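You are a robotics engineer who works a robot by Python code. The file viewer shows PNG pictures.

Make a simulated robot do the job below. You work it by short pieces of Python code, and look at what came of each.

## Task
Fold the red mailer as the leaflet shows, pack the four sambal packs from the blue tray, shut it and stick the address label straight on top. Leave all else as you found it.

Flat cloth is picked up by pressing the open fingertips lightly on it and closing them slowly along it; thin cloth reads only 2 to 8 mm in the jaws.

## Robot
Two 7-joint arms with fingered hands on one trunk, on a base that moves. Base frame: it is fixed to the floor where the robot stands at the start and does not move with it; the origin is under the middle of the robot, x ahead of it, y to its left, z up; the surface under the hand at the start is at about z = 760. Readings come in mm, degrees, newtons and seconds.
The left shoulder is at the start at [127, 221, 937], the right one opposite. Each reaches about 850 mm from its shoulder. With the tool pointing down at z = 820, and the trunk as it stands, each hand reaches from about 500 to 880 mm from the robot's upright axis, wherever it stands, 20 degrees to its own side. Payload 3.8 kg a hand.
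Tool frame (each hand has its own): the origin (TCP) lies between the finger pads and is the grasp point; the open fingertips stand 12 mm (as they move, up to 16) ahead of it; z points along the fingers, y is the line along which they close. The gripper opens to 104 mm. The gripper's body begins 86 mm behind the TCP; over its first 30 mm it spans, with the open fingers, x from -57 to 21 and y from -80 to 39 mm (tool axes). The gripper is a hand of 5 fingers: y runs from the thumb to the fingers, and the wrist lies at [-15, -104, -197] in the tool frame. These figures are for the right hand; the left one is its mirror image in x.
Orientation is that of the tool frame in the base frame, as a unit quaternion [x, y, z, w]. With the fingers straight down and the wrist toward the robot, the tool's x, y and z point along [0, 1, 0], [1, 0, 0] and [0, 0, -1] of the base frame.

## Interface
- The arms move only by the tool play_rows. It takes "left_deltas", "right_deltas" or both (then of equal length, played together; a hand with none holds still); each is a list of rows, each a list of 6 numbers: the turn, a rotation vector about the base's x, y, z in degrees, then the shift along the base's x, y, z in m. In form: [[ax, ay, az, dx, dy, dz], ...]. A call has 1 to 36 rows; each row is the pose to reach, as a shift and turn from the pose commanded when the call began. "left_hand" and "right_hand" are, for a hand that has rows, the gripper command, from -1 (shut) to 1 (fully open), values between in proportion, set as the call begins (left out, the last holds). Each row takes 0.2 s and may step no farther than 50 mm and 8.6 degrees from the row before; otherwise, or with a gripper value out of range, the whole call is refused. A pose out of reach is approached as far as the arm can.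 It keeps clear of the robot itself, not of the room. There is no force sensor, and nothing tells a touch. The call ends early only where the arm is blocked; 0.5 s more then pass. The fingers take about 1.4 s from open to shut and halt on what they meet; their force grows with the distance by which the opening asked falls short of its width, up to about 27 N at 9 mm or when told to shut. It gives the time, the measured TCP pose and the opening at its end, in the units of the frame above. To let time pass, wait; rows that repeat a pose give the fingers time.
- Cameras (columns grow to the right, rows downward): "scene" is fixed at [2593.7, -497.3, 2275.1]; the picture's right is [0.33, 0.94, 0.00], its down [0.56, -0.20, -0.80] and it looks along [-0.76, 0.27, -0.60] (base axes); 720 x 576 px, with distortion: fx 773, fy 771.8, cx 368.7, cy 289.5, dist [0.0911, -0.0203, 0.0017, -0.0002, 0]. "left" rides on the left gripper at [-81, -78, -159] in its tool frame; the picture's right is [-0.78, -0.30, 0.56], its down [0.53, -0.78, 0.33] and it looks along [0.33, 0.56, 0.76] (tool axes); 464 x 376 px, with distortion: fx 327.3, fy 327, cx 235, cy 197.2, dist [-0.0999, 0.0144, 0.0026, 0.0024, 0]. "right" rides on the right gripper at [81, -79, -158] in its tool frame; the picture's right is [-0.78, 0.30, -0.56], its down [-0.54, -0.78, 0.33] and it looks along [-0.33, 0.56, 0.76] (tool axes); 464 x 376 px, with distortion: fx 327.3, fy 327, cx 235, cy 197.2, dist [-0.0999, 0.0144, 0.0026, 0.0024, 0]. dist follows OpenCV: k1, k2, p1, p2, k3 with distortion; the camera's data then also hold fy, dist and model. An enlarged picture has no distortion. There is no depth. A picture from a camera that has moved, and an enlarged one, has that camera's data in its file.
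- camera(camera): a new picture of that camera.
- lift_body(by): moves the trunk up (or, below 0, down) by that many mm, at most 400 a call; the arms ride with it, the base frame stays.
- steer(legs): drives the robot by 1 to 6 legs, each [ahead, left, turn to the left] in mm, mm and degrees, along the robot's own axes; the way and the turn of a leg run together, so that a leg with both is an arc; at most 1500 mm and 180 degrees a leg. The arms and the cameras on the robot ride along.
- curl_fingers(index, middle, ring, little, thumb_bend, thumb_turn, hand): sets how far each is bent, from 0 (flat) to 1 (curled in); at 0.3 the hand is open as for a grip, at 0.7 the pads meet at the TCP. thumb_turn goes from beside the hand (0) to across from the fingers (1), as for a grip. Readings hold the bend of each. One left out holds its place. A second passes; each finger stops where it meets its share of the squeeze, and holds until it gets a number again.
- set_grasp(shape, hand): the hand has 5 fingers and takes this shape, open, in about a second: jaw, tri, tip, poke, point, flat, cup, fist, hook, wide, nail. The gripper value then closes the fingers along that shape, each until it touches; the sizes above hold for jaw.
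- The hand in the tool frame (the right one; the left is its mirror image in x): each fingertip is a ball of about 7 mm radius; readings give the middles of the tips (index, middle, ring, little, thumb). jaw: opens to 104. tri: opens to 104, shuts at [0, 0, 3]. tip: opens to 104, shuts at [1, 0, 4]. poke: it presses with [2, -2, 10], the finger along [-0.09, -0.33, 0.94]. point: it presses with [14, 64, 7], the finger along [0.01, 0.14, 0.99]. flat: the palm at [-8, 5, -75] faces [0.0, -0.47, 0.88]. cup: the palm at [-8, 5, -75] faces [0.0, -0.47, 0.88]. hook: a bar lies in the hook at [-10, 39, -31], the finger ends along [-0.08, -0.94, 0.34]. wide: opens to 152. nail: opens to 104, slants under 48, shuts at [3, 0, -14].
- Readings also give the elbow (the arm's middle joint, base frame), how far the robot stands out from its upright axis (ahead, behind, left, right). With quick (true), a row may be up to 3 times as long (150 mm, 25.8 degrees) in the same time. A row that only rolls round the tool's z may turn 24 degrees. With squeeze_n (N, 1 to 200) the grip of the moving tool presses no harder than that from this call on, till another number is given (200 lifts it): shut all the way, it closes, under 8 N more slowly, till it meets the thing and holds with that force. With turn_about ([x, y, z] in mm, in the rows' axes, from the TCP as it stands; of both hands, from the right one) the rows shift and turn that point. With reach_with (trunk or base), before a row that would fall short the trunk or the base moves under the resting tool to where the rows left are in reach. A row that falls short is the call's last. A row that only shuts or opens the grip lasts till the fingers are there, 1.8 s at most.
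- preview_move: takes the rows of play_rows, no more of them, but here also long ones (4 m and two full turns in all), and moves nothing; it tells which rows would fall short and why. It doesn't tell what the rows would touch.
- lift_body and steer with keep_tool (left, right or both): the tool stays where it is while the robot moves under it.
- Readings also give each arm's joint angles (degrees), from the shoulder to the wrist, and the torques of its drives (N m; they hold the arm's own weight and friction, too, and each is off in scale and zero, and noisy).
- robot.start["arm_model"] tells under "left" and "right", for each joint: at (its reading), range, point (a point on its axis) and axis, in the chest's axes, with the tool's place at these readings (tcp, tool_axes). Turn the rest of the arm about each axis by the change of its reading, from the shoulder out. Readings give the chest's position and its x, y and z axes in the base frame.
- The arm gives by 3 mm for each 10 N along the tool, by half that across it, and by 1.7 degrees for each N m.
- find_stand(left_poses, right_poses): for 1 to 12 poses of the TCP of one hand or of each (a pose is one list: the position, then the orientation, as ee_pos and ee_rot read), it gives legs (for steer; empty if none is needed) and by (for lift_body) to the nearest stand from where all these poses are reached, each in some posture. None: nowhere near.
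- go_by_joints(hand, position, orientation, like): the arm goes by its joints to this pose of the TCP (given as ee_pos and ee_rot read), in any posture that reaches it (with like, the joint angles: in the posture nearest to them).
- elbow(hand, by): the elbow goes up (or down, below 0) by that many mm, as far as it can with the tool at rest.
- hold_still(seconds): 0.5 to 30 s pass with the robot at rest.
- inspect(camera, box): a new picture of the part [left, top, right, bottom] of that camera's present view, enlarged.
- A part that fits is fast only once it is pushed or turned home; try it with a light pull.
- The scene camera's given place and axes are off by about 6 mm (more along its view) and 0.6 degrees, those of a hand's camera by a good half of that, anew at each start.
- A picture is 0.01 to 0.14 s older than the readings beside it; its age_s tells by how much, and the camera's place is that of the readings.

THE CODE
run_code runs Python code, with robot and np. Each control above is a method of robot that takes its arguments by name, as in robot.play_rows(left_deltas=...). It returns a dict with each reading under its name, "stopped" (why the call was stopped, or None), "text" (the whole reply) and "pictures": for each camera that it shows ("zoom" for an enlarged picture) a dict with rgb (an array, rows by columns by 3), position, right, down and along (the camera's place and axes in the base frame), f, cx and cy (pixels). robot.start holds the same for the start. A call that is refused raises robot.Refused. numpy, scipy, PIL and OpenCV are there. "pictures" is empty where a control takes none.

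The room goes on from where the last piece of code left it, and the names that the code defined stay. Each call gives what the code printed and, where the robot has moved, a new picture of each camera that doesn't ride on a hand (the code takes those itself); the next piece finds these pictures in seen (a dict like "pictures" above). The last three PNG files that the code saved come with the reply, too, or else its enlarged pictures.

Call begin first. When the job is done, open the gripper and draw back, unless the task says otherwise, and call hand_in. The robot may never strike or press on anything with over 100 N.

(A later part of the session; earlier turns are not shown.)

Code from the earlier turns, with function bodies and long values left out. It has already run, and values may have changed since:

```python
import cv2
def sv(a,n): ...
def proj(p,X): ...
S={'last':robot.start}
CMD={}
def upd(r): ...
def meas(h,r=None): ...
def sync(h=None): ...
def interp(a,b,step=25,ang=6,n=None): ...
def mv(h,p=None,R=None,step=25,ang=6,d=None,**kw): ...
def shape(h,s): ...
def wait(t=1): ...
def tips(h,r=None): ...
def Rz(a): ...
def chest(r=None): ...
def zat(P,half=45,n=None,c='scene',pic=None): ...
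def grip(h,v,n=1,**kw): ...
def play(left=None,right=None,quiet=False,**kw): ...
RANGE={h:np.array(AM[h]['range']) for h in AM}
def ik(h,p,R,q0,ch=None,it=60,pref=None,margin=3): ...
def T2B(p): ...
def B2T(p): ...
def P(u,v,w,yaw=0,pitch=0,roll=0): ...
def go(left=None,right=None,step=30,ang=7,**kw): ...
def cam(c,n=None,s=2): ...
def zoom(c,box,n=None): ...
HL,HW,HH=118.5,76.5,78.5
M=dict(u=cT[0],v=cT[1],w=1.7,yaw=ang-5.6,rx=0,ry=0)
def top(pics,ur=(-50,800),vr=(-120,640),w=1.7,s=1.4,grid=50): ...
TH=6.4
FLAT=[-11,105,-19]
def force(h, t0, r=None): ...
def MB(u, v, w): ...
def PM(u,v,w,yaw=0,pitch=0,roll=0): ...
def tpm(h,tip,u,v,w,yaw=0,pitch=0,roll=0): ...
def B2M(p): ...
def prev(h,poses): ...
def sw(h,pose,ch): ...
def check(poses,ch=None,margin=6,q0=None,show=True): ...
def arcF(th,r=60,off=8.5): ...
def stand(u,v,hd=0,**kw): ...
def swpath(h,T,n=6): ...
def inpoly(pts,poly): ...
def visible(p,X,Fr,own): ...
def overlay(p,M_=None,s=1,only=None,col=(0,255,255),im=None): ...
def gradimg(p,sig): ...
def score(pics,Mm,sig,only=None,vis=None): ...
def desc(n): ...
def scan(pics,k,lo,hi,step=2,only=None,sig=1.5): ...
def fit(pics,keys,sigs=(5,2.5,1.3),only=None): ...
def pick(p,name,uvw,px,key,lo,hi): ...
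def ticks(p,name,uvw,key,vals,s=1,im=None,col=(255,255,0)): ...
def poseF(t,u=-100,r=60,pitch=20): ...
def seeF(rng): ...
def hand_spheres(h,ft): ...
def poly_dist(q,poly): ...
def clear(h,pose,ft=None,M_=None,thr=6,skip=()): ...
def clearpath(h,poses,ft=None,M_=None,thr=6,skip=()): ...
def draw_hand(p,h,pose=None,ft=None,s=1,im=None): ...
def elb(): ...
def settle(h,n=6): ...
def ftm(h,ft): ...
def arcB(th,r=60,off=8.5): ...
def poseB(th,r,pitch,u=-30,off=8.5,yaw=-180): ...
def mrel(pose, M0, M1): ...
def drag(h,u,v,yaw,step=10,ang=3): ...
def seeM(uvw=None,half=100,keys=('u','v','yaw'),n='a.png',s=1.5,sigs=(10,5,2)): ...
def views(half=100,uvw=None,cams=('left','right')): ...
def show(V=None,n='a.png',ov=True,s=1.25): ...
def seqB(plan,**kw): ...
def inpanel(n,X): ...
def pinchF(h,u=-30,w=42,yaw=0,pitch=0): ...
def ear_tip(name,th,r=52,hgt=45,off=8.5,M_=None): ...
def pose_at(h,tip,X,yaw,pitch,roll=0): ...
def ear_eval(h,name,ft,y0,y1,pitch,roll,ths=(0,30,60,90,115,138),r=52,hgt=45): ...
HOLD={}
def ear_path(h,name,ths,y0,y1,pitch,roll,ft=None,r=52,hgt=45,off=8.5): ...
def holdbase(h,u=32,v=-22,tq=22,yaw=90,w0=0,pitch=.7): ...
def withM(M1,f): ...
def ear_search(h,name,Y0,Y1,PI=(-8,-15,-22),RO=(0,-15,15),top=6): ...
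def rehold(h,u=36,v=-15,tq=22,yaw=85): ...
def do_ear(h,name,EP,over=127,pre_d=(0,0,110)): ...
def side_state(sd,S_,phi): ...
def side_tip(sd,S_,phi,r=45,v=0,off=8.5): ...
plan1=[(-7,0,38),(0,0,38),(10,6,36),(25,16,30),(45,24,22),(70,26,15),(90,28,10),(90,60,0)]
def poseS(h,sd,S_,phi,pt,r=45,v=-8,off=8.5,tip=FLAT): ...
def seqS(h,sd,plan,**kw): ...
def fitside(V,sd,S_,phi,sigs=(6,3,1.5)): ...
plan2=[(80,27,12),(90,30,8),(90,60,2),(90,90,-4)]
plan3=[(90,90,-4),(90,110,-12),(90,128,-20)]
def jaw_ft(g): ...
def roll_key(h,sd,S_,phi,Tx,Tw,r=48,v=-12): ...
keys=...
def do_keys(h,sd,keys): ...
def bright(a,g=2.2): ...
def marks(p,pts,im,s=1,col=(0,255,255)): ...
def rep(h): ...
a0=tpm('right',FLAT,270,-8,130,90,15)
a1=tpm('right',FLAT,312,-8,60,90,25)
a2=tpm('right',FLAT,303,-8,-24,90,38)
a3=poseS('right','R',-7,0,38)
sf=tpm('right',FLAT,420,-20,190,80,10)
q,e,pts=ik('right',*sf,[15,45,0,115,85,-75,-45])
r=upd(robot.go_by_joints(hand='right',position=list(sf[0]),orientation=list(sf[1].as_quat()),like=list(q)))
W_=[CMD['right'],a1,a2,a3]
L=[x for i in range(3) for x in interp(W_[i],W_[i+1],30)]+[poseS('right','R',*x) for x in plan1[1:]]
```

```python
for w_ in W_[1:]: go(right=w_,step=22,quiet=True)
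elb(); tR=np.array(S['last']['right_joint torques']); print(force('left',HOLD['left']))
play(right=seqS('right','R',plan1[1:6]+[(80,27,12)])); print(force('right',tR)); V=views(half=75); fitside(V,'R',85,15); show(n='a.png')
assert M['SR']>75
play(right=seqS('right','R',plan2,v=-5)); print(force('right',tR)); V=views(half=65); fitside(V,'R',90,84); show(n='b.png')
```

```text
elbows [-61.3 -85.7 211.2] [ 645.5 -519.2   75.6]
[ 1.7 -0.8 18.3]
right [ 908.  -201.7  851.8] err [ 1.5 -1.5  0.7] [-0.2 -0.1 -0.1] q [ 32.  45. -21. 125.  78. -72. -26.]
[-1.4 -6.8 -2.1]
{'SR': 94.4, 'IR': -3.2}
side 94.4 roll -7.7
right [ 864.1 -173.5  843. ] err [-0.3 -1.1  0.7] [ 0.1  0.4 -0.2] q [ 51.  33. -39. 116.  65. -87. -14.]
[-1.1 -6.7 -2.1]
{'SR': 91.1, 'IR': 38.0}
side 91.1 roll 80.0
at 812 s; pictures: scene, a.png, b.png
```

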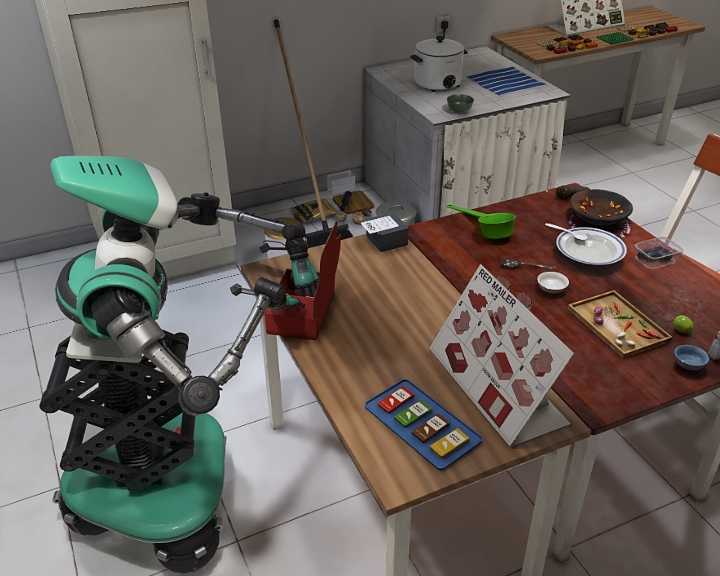

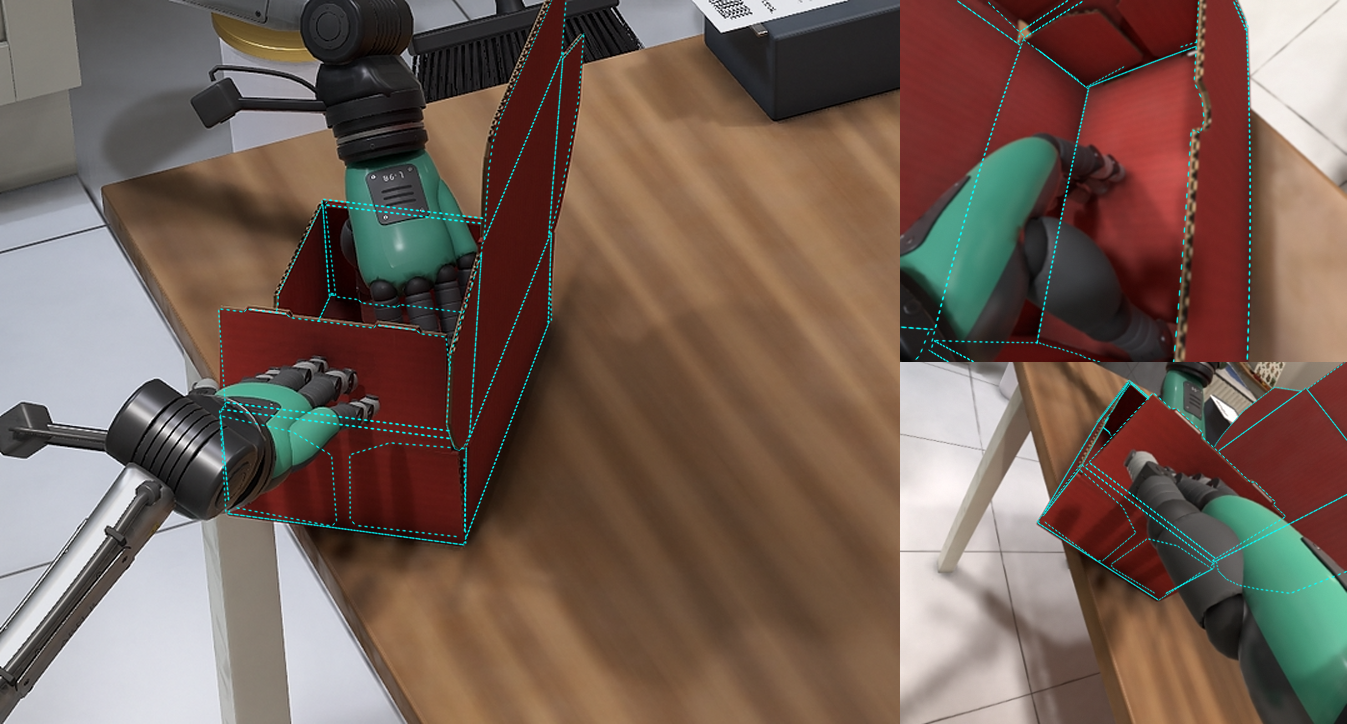

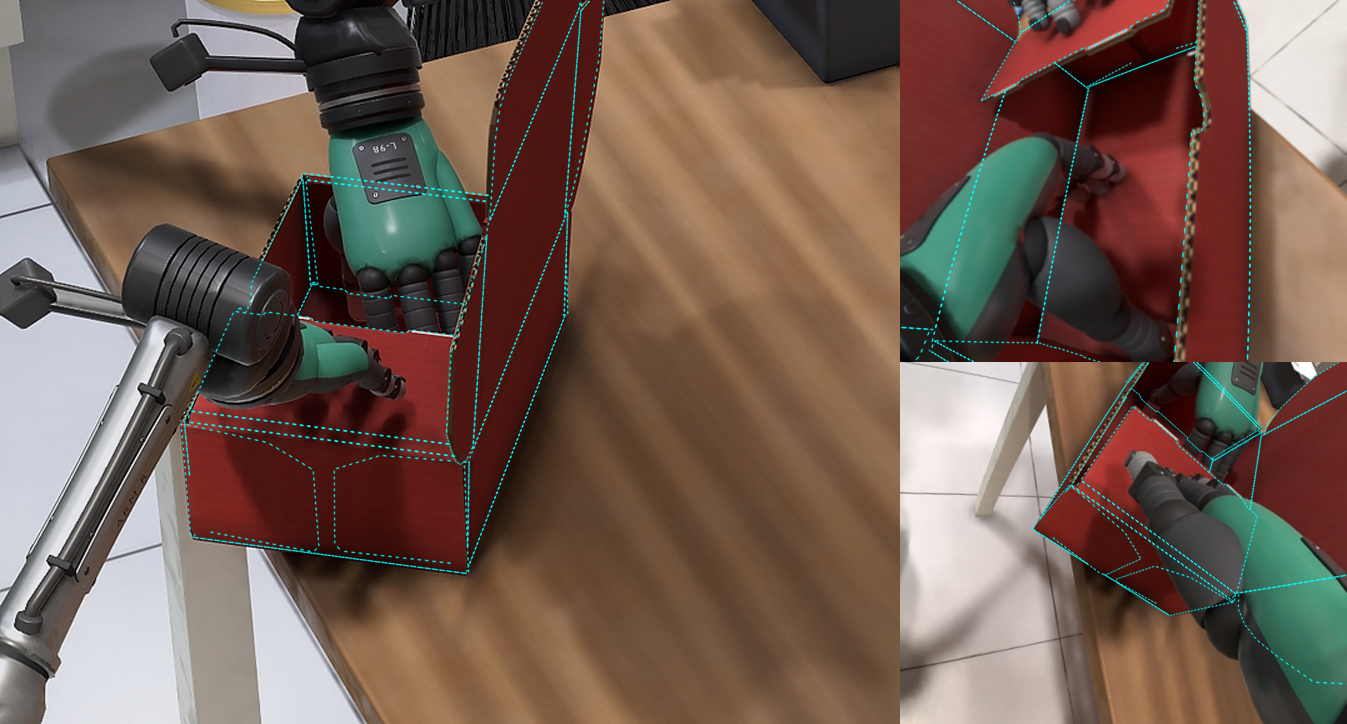

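```python
play(right=seqS('right','R',plan3,v=-5,r=48)); print(force('right',tR))
play(right=seqS('right','R',[(90,128,-20),(90,90,-4),(88,60,5),(70,45,12),(48,35,15)],v=-5,r=48)); wait(.5)
mv('right',d=Rz(M['yaw']+TH).apply([25,0,35]),quiet=True)
shape('right','jaw'); grip('right',0.75,2); settle('right')
V=views(half=65); fit(V,['u','v','yaw'],sigs=(3,1.5),only=['base','F','B','SL','IL']); fitside(V,'R',73,79); show()
```

```text
right [ 864.4 -173.3  840. ] err [ 0.1 -0.9  1. ] [ 0.1 -0.  -0.2] q [  62.   25.  -48.  108.   62. -101.  -10.]
[-3.4 -6.4 -4.9]
right [ 960.7 -228.8  827.2] err [ 1.3 -1.5 -0.1] [ 0.1 -0.4 -0.2] q [ 15.  54.  -8. 126.  89. -66. -40.]
right [0.35, 0.35, 0.35, 0.36, 0.34, 0.98] [[6.5, 51.9, 5.6], [-11.0, 53.2, 4.7], [-26.6, 52.5, -0.2], [-43.3, 53.1, -17.1], [-0.6, -53.2, 3.5]]
{'u': 337.2, 'v': 89.8, 'yaw': -36.8}
{'SR': 70.1, 'IR': 36.1}
side 70.1 roll 75.6
at 826 s; pictures: scene, a.png
```

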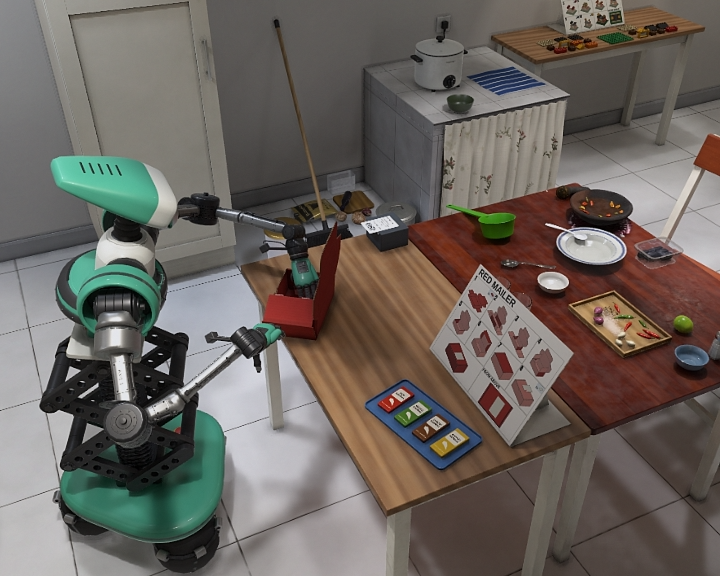

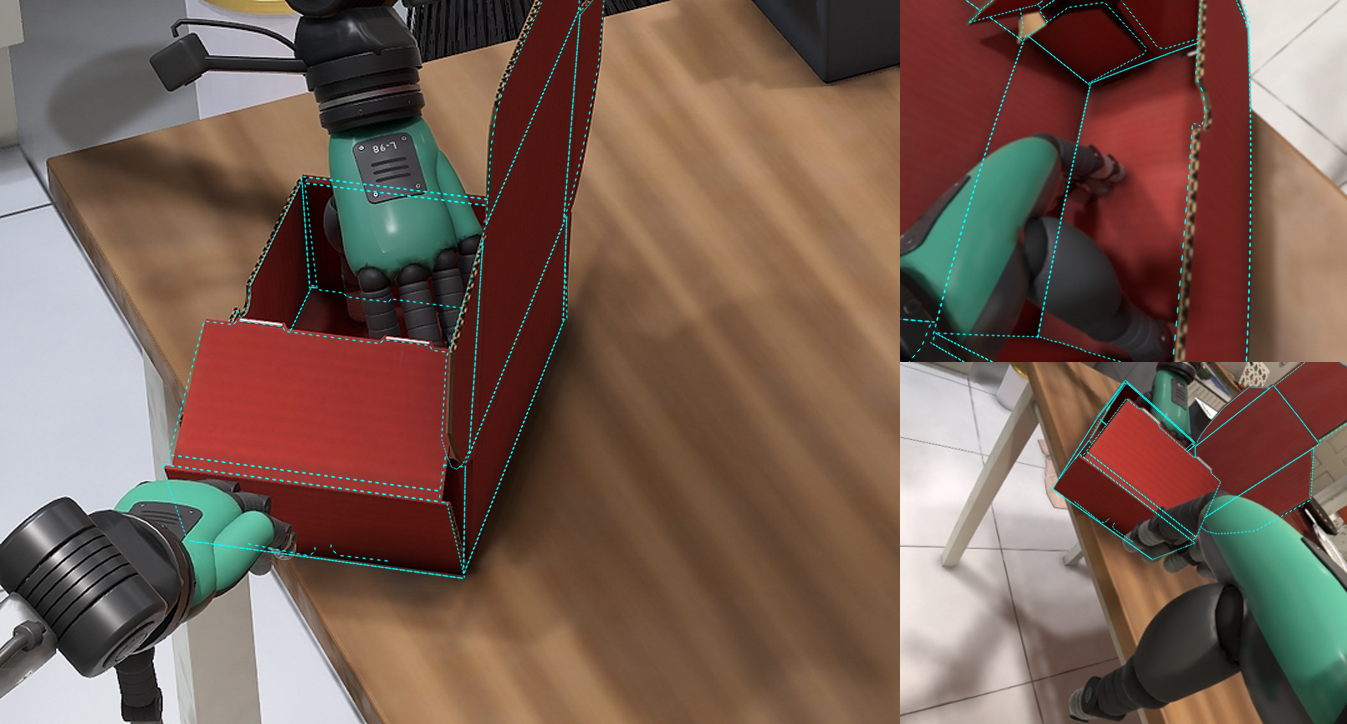

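```python
M.update(u=335.5,v=91.2,yaw=-36.6)
keysR=[(66,68,68,50)]+keys[1:10]
p0,g0,_=roll_key('right','R',*keysR[0]); pre=(p0[0]+Rz(M['yaw']+TH).apply([25,0,25]),p0[1]); print(clearpath('right',interp(CMD['right'],pre,10)+interp(pre,p0,10),thr=8))
go(right=pre,quiet=True)
do_keys('right','R',keysR); wait(.5); rep('right')
play(right=interp(CMD['right'],tpm('right',[0,0,3.3],HL-7,-12,36,90,0),n=3),right_hand=-1.0,quiet=True); wait(.8); rep('right')
cam('left','b.png')
for u,w,pt in[(5,38,3),(4,39,7),(4,40,11),(4,40,15)]:
    go(right=tpm('right',[0,0,3.3],HL-u,-12,w,90,pt),step=2,ang=2,quiet=True); wait(.5); rep('right')
cam('left','c.png');
```

```text
{}
(66, 68) g 0.56 y [48.0, 48.0, 48.4, 46.7, -48.7] err [ 0.6 -0.4 -1.2] 0.5
(76, 80) g 0.55 y [46.8, 48.0, 48.4, 46.7, -48.3] err [ 1.1 -0.5  0.4] 0.2
(88, 84) g 0.53 y [46.8, 46.0, 48.0, 45.0, -48.3] err [ 0.3 -0.2  0.6] 0.2
(90, 95) g 0.37 y [42.7, 42.8, 43.3, 41.3, -43.2] err [ 1.3 -1.2  2.3] 0.2
(90, 108) g 0.19 y [38.2, 37.7, 37.3, 41.2, -39.9] err [0.2 0.3 1.2] 0.2
(90, 120) g 0.02 y [33.6, 35.1, 33.7, 37.0, -34.3] err [-0.1  0.5  1.3] 0.1
(90, 132) g -0.13 y [29.7, 30.8, 29.4, 27.9, -26.7] err [ 0.4 -1.5  0.6] 0.1
(90, 144) g -0.29 y [27.3, 28.0, 28.3, 25.1, -23.0] err [0.3 0.4 0.3] 0.3
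(90, 156) g -0.45 y [22.3, 23.0, 26.5, 21.1, -18.4] err [ 0.6 -0.4  1.6] 0.2
(90, 166) g -0.61 y [17.9, 19.0, 21.3, 17.9, -12.9] err [ 0.8 -0.8  2.5] 0.3
gap 32.0 z [4.2, 4.0, -0.5, -12.0, 1.9] err [ 0.3 -0.7  0.3] [-0.   0.  -0.3] tips [ 91.5  37.2 124.   36. ]
gap 31.3 z [3.2, 3.6, -0.1, -12.0, 1.9] err [-1.   0.4  2.6] [0.3 0.2 0.2] tips [ 92.4  38.4 124.2  39.9]
gap 30.8 z [2.6, 3.6, -0.3, -12.0, 1.0] err [-2.7 -0.6  1.2] [ 0.1 -0.   0.2] tips [ 92.7  39.9 123.4  40.9]
gap 27.3 z [3.2, 3.2, -0.7, -12.6, 1.4] err [-1.3 -0.8 -0.5] [-0.1 -0.2  0.3] tips [ 96.3  40.6 124.3  39.1]
gap 23.7 z [3.8, 3.1, 0.2, -12.4, 1.0] err [-0.1 -0.2 -0.9] [ 0.1 -0.5  0.1] tips [ 99.6  42.  124.   39.6]
gap 18.5 z [3.3, 2.9, -2.7, -12.3, 2.4] err [-0.1 -0.3 -0.3] [-0.3 -0.6  0.1] tips [104.   42.7 122.5  38.6]
at 851 s; pictures: scene, b.png, c.png
```

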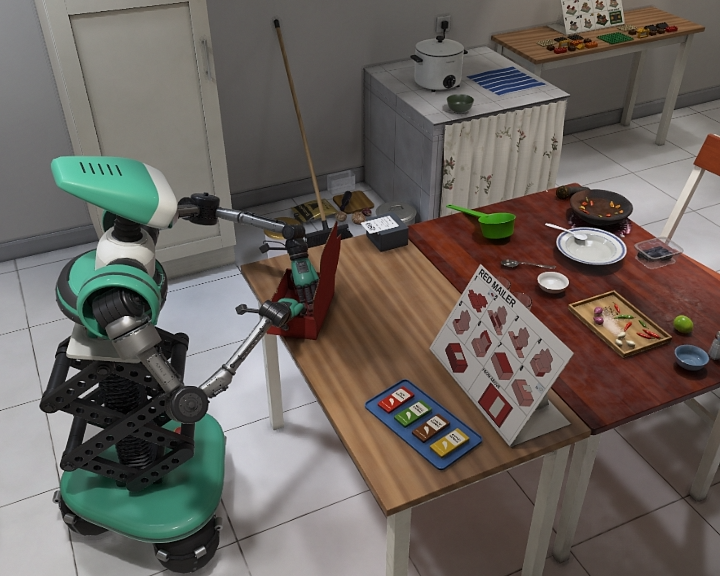

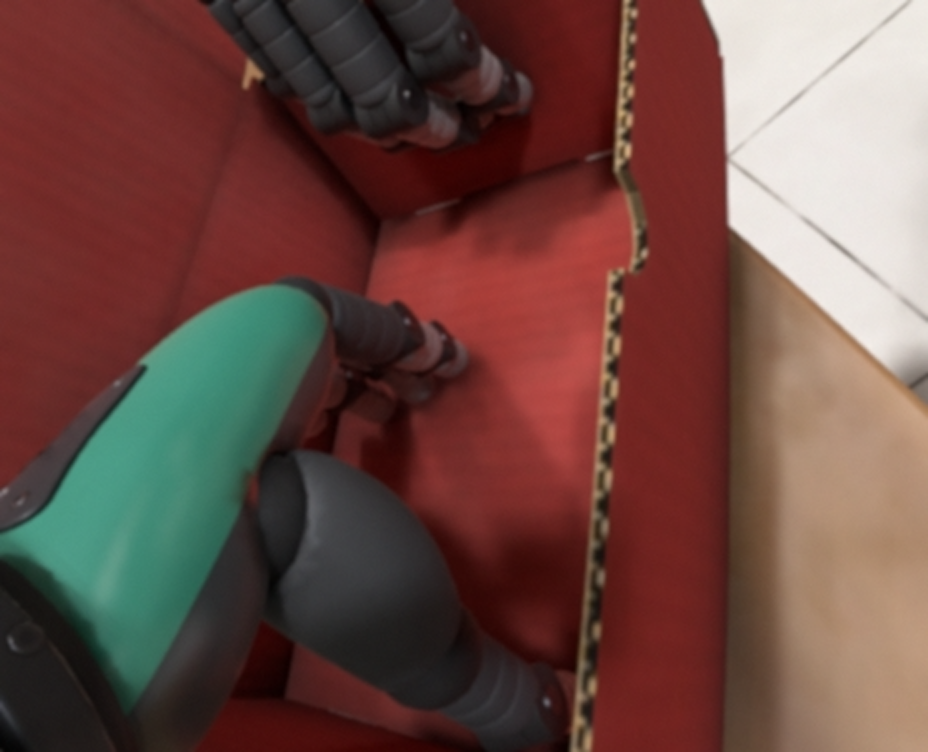

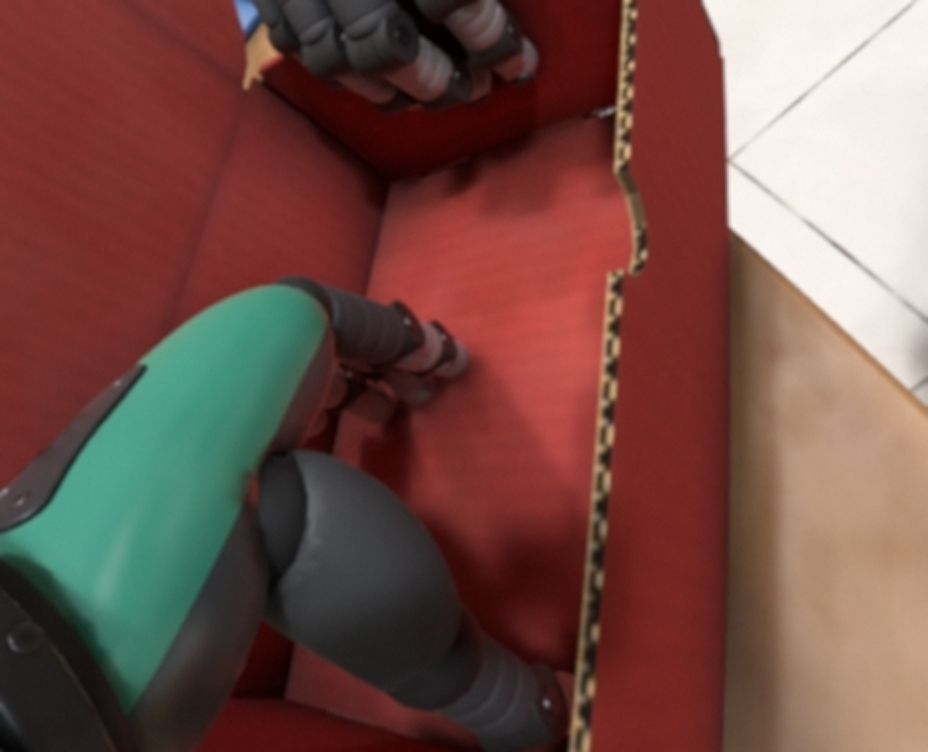

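```python
for w,pt in[(37,8),(35,0)]:
    go(right=tpm('right',[0,0,3.3],HL-4,-12,w,90,pt),step=2,ang=2,quiet=True); wait(.5); rep('right')
for g in(-0.7,-0.4,0): grip('right',g,3)
mv('right',d=[0,0,90],step=15,quiet=True); wait(1)
M.update(side_state('R',90,180)); pl=cam('left'); uv=proj(pl,T2B(MB(111,10,3))); z=zoom('left',[uv[0]-80,max(0,uv[1]-70),uv[0]+80,max(0,uv[1]-70)+130]); sv(cv2.resize(bright(z['rgb'],1.6),None,fx=1.7,fy=1.7),'b.png')
mv('left',d=[0,0,28],step=8,quiet=True); mv('left',d=Rz(M['yaw']+TH).apply([0,-10,125]),quiet=True); go(left=PM(-190,-70,190,-45,0),quiet=True)
V=views(half=70); fit(V,['u','v','yaw','F','B'],sigs=(3,1.5)); show(ov=False)
```

```text
gap 20.0 z [2.7, 3.0, -1.6, -11.5, 1.9] err [-0.  -0.1  2.6] [-0.2 -0.3  0.2] tips [102.9  41.4 123.6  39.8]
gap 19.2 z [2.7, 3.3, -1.6, -12.8, 1.9] err [0.3 1.2 4.7] [ 0.1 -0.2  0. ] tips [104.5  39.7 123.8  41.1]
{'u': 335.2, 'v': 91.7, 'yaw': -36.9, 'F': 90.3, 'B': 87.5}
at 869 s; pictures: scene, b.png, a.png
```

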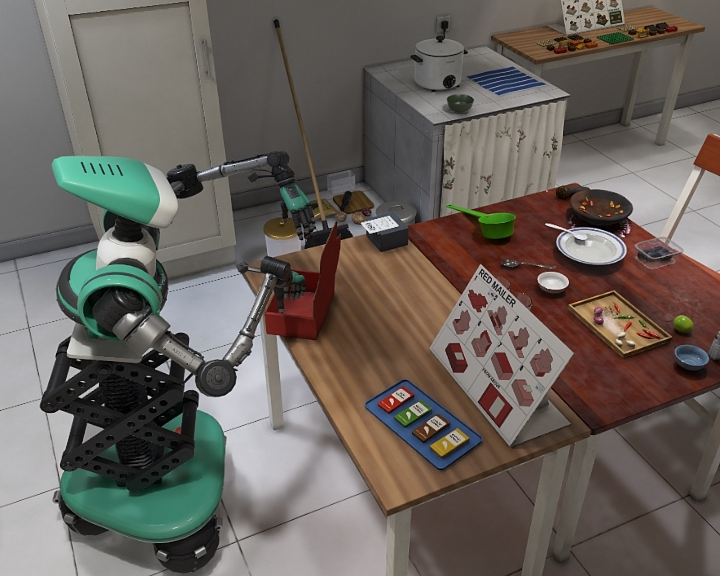

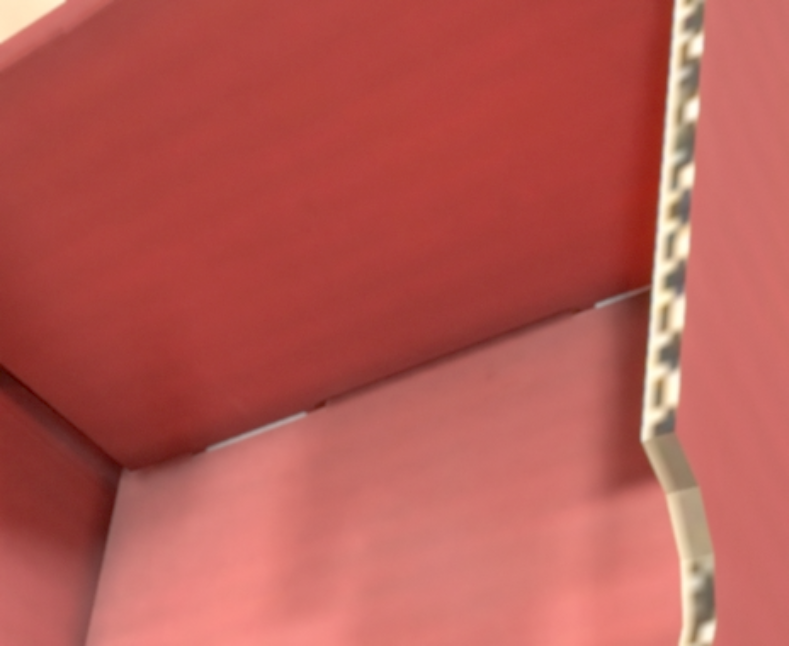

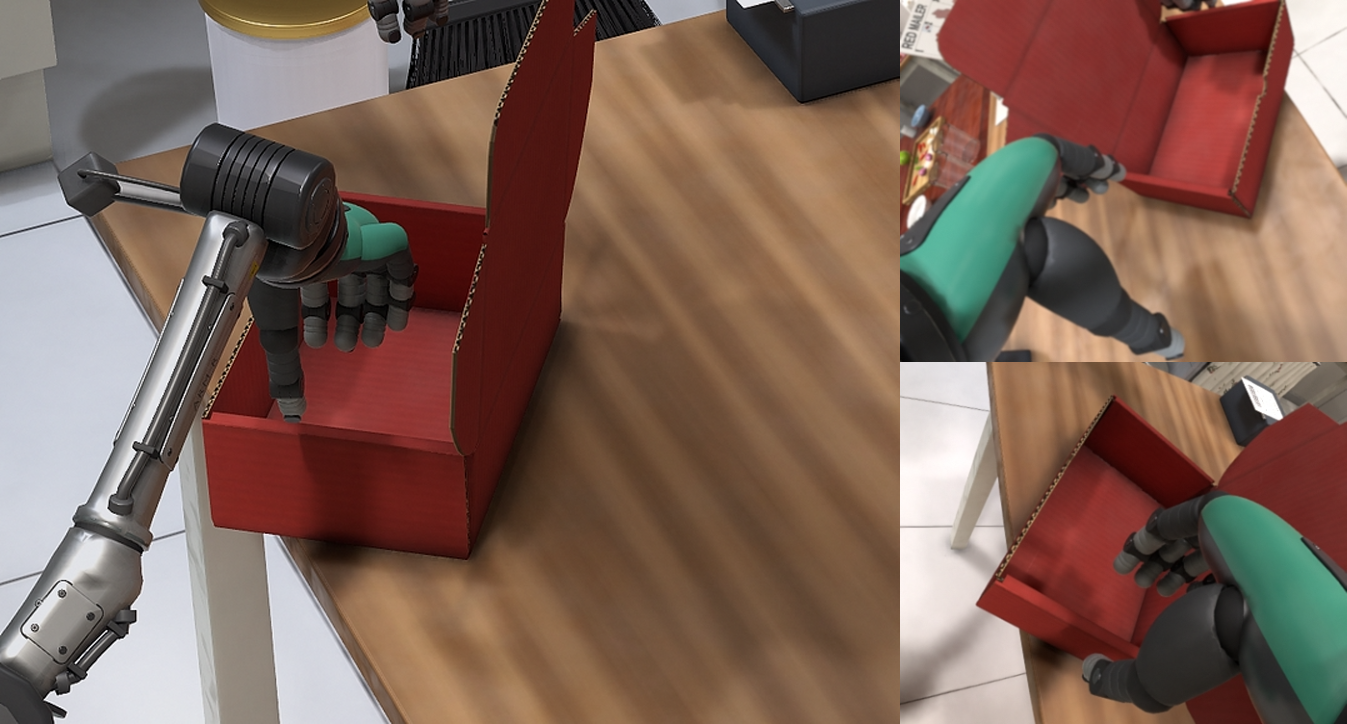

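```python
pg=PM(HL-1,-12,44,90,0); go(right=(pg[0]+[0,0,75],pg[1]),quiet=True); go(right=pg,step=12,quiet=True); grip('right',-1,1,squeeze_n=18); wait(.8); mv('right',d=[0,0,1],quiet=True)
go(left=P(60,40,230,-60,0),quiet=True)
drag('right',380,120,-15)
stand(370,-400,0,keep_tool='right')
drag('right',400,125,6); V=views(half=70); fit(V,['u','v','yaw'],sigs=(6,3,1.5)); show(); elb()
zt2=zat(T2B((900,210,10)),55,'b.png')
sv(top(zt2,ur=(700,1100),vr=(60,380),w=16,s=3,grid=20),'c.png')
```

```text
right [877.8 -67.2 804.9] err [ 0.5  0.3 -0.1] [-0.3  0.  -0.2] q [ 63.  20. -42.  77.  76. -87. -55.]
base None [811.8, -558.8, 96.4] [545.0, 345.0, 564.0, 481.0]
stand [ 370.5 -402.9] 0.0
right [900.6 -17.8 805. ] err [ 0.7 -1.  -0.8] [-0.  -0.  -0.1] q [ 55.  35. -34.  88.  84. -92. -62.]
{'u': 406.8, 'v': 146.2, 'yaw': -4.5}
elbows [-121.7 -404.8  391.4] [ 748.5 -143.4  159.4]
at 891 s; pictures: scene, a.png, b.png, c.png
```

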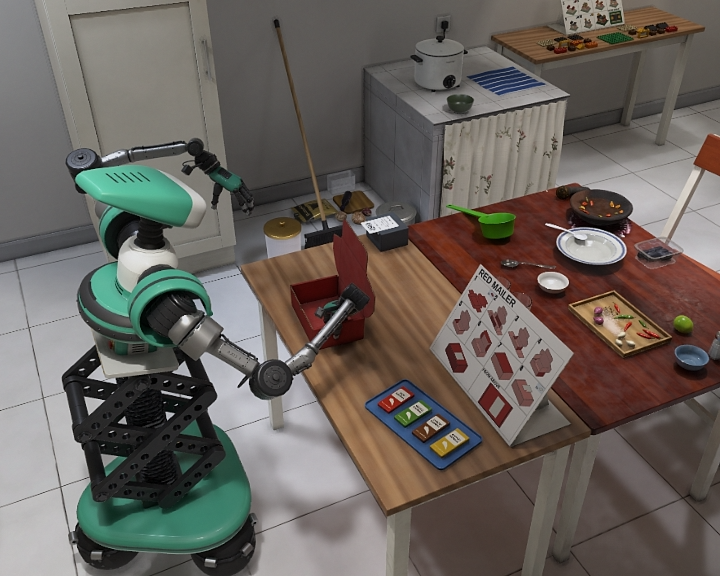

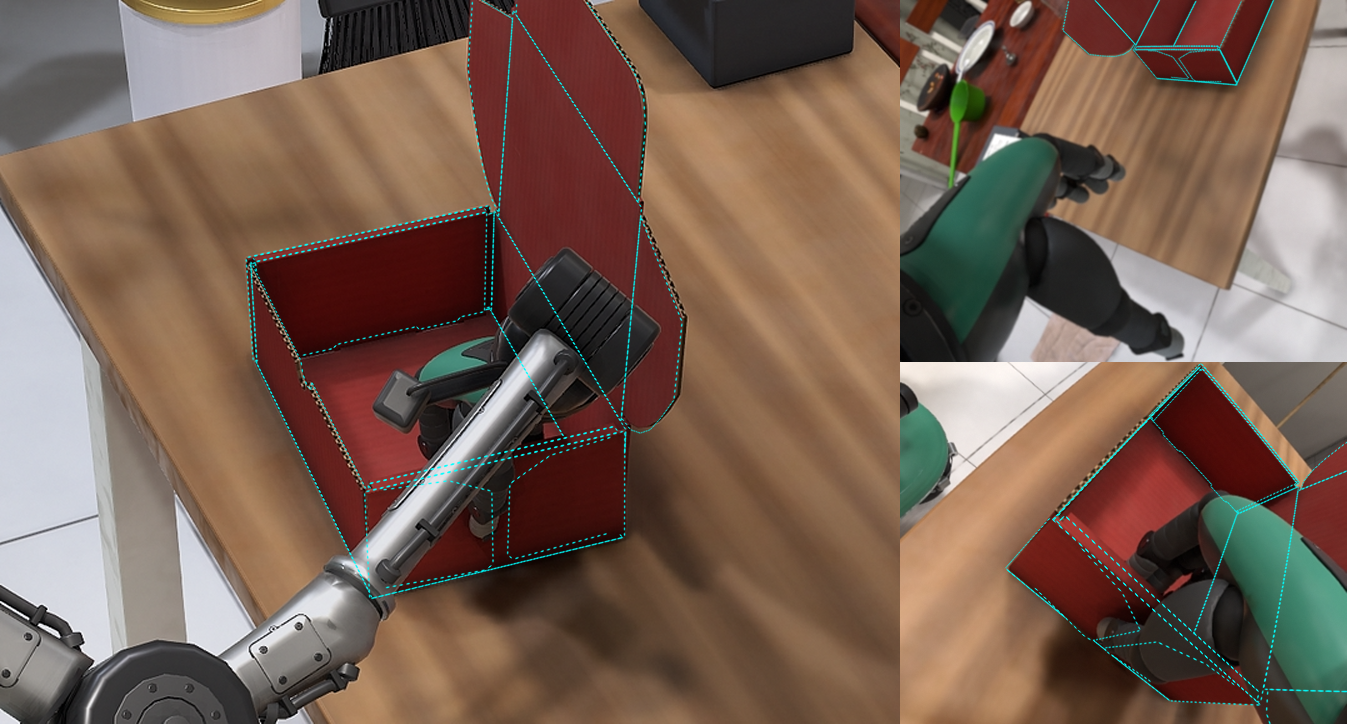

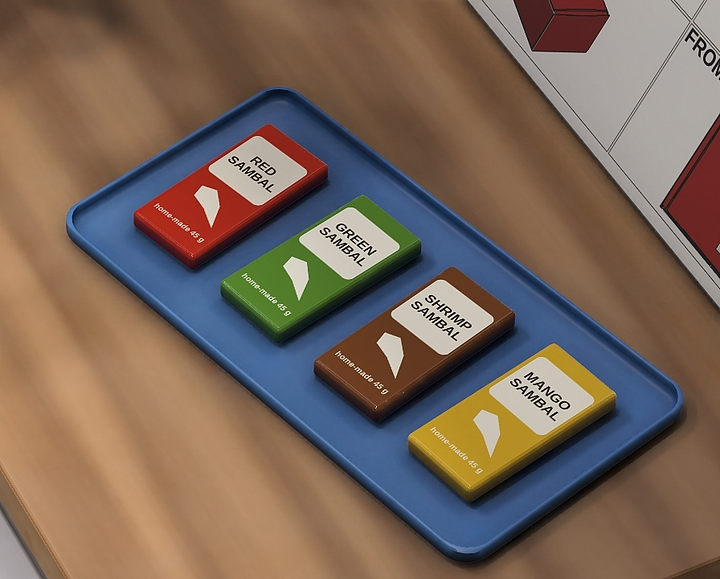

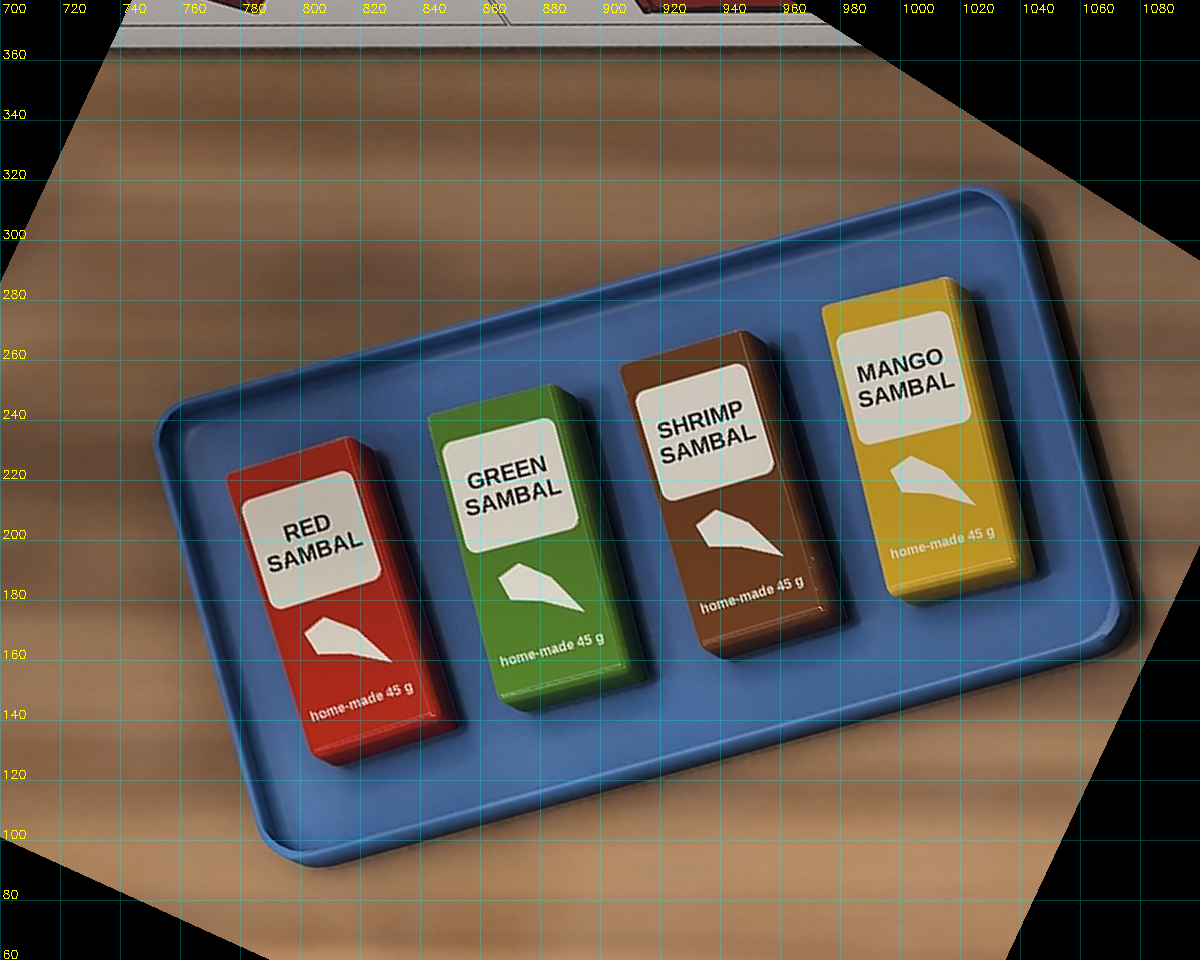

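```python
mv('right',d=[0,0,-1]); grip('right',0,1); wait(.5); mv('right',d=[0,0,100])
for h in ('left','right'): print(h,B2T(meas(h)[0]),np.round(S['last'][h+'_joint angles']))
elb()
V=views(100); fit(V,['u','v','yaw'],sigs=(6,3,1.5)); fit(V,['lid'],sigs=(4,2)); show(V)
```

```text
right [900.2 -16.7 803.1] err [ 0.3  0.1 -1.7] [ 0.2 -0.1 -0.1] q [ 55.  34. -34.  88.  83. -92. -63.]
right [900.  -17.1 904.7] err [ 0.1 -0.3 -0.1] [ 0.2 -0.1  0. ] q [  65.   34.  -31.   90.   88. -101.  -54.]
left [ 11.2 -14.5 230.7] [ 72. 114. -49. 124. 126. -62. -31.]
right [518.6 125.6 144.7] [  65.   34.  -31.   90.   88. -101.  -54.]
elbows [-121.7 -404.8  391.4] [ 745.7 -117.1  192.8]
{'u': 407.1, 'v': 145.5, 'yaw': -2.8}
{'lid': -1.9}
at 898 s; pictures: scene, a.png
```

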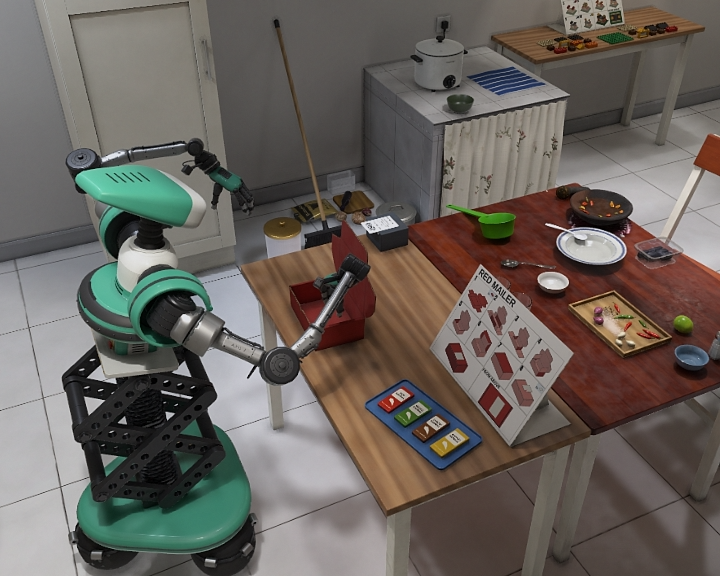

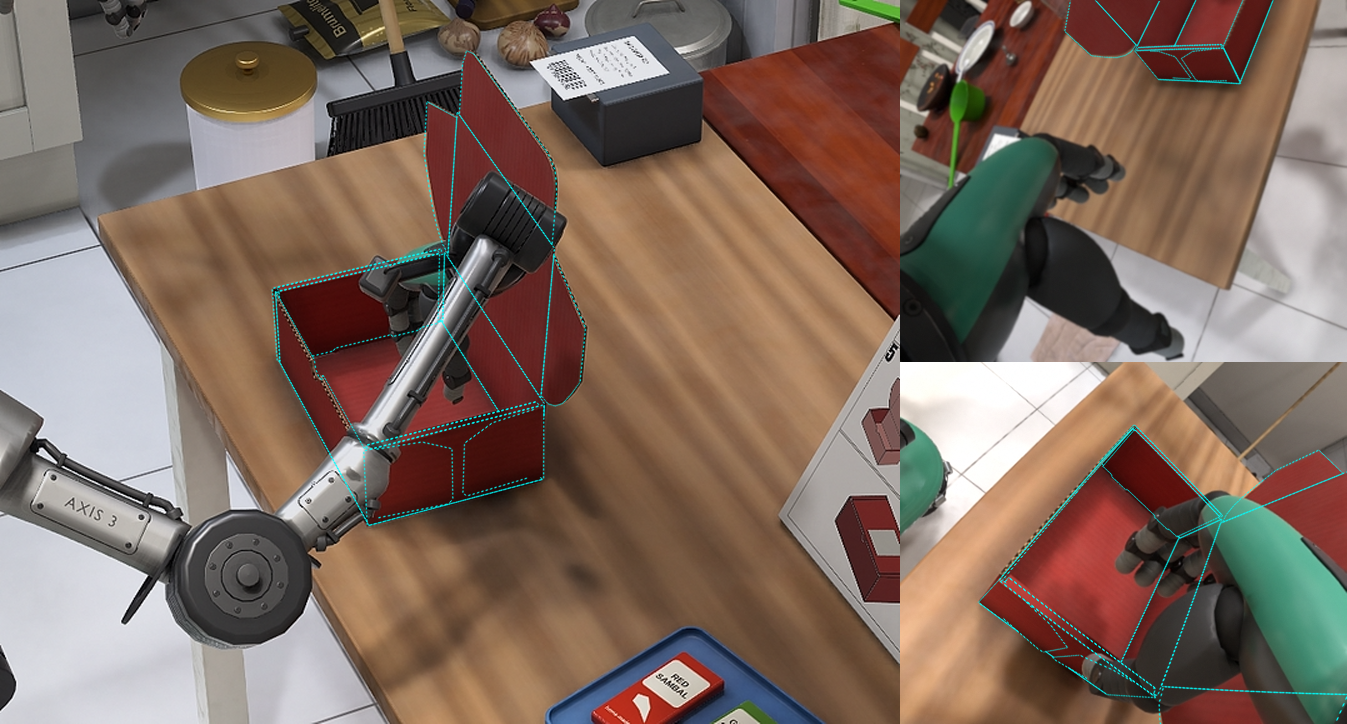

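```python
z=zoom('scene',[420,255,590,450]); sv(cv2.resize(z['rgb'],None,fx=1.8,fy=1.8,interpolation=cv2.INTER_CUBIC),'a.png'); print(z['rgb'].shape)
z2=zoom('scene',[355,370,495,480]); sv(cv2.resize(z2['rgb'],None,fx=1.5,fy=1.5,interpolation=cv2.INTER_CUBIC),'b.png')
```

```text
(579, 720, 3)
at 901 s; pictures: a.png, b.png
```

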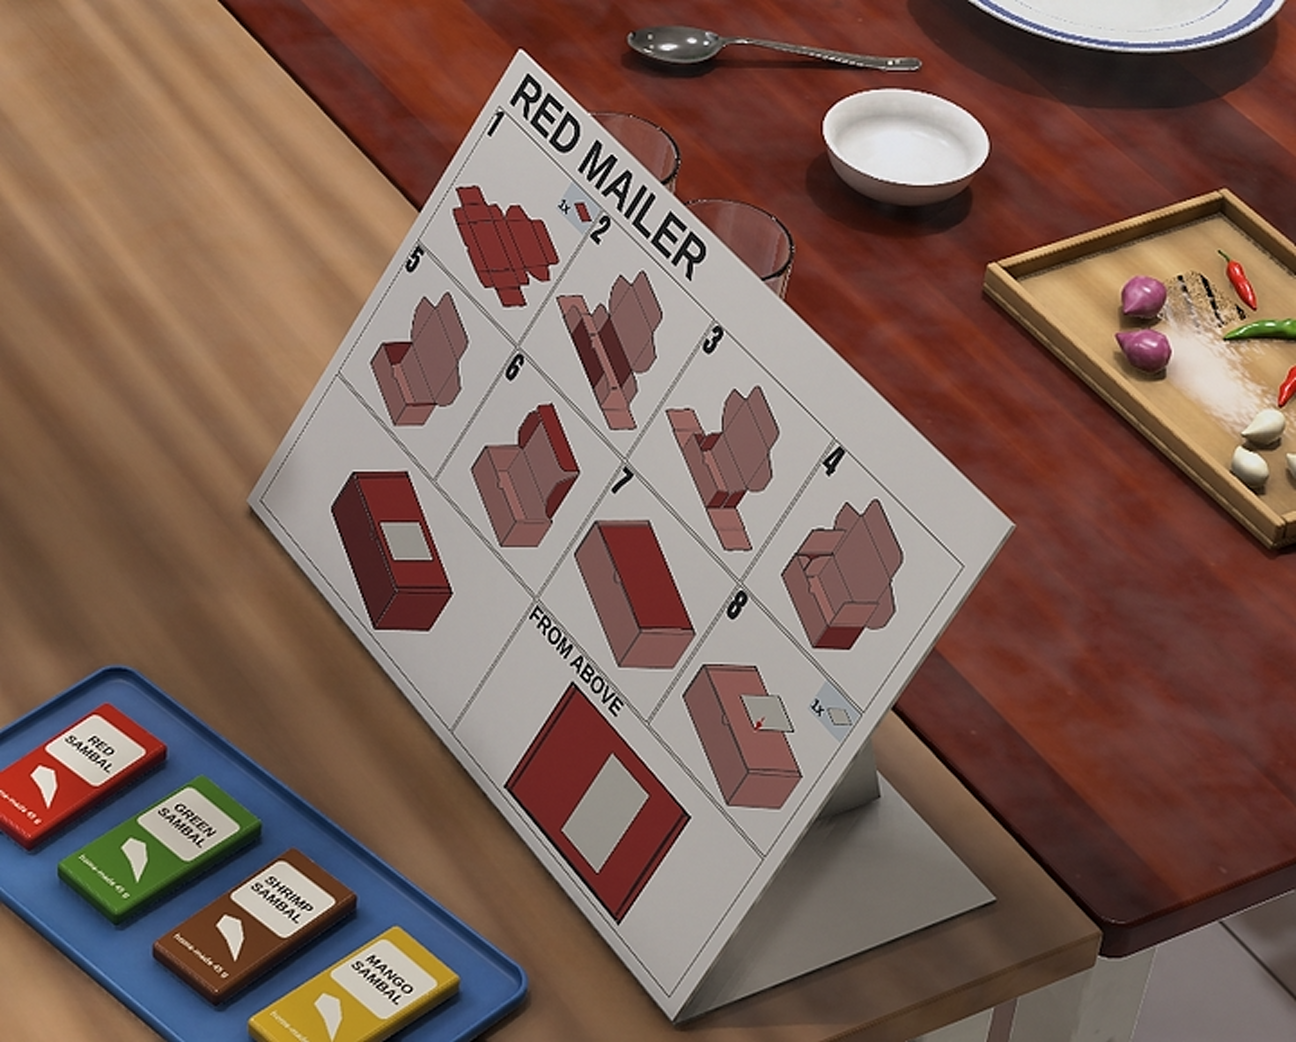

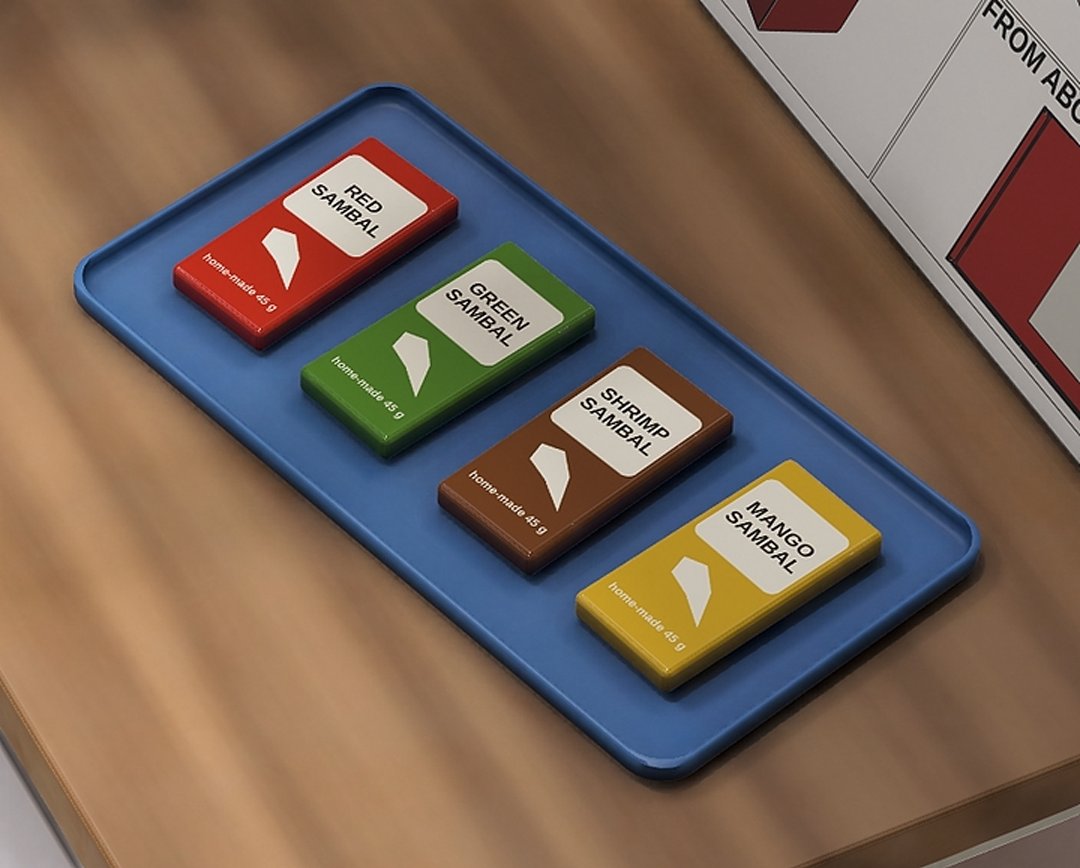

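```python
print(RANGE['left'].T)
T=P(90,-20,260,-20,0)
q,e,pts=ik('left',*T,[15,45,0,115,60,-80,-20]); print(q.round(0),e,B2T(pts[3]),sw('left',T,chest()))
r=upd(robot.go_by_joints(hand='left',position=[float(x) for x in T[0]],orientation=[float(x) for x in T[1].as_quat()],like=[float(x) for x in q])); sync()
print(r['stopped'],r['left_joint angles'],B2T(meas('left')[0])); elb(); print(r['left_fingertips'],r['right_fingertips'])
```

```text
[[ -66.  -23. -147.    2. -164. -115. -172.]
 [ 170.  147.  147.  144.  164.  115.  172.]]
[  28.   61.   25.  139.   83. -105.   21.] 0.04579711162040729 [-110.7 -267.6  208.5] 276.37955523151555
None [14.6, 70.7, 34.7, 138.8, 88.6, -94.9, 22.5] [ 90.5 -19.9 259.7]
elbows [-129.4 -301.1  245.7] [ 746.6 -119.9  194.6]
[[-6.1, 58.9, 3.4], [11.0, 59.3, 4.1], [27.1, 58.4, -0.6], [43.1, 57.3, -20.1], [0.0, -58.4, 1.9]] [[5.7, 33.1, 4.6], [-10.9, 32.5, 4.0], [-28.4, 33.2, -0.2], [-42.9, 36.6, -11.8], [0.5, -34.0, 3.0]]
at 905 s; pictures: scene
```

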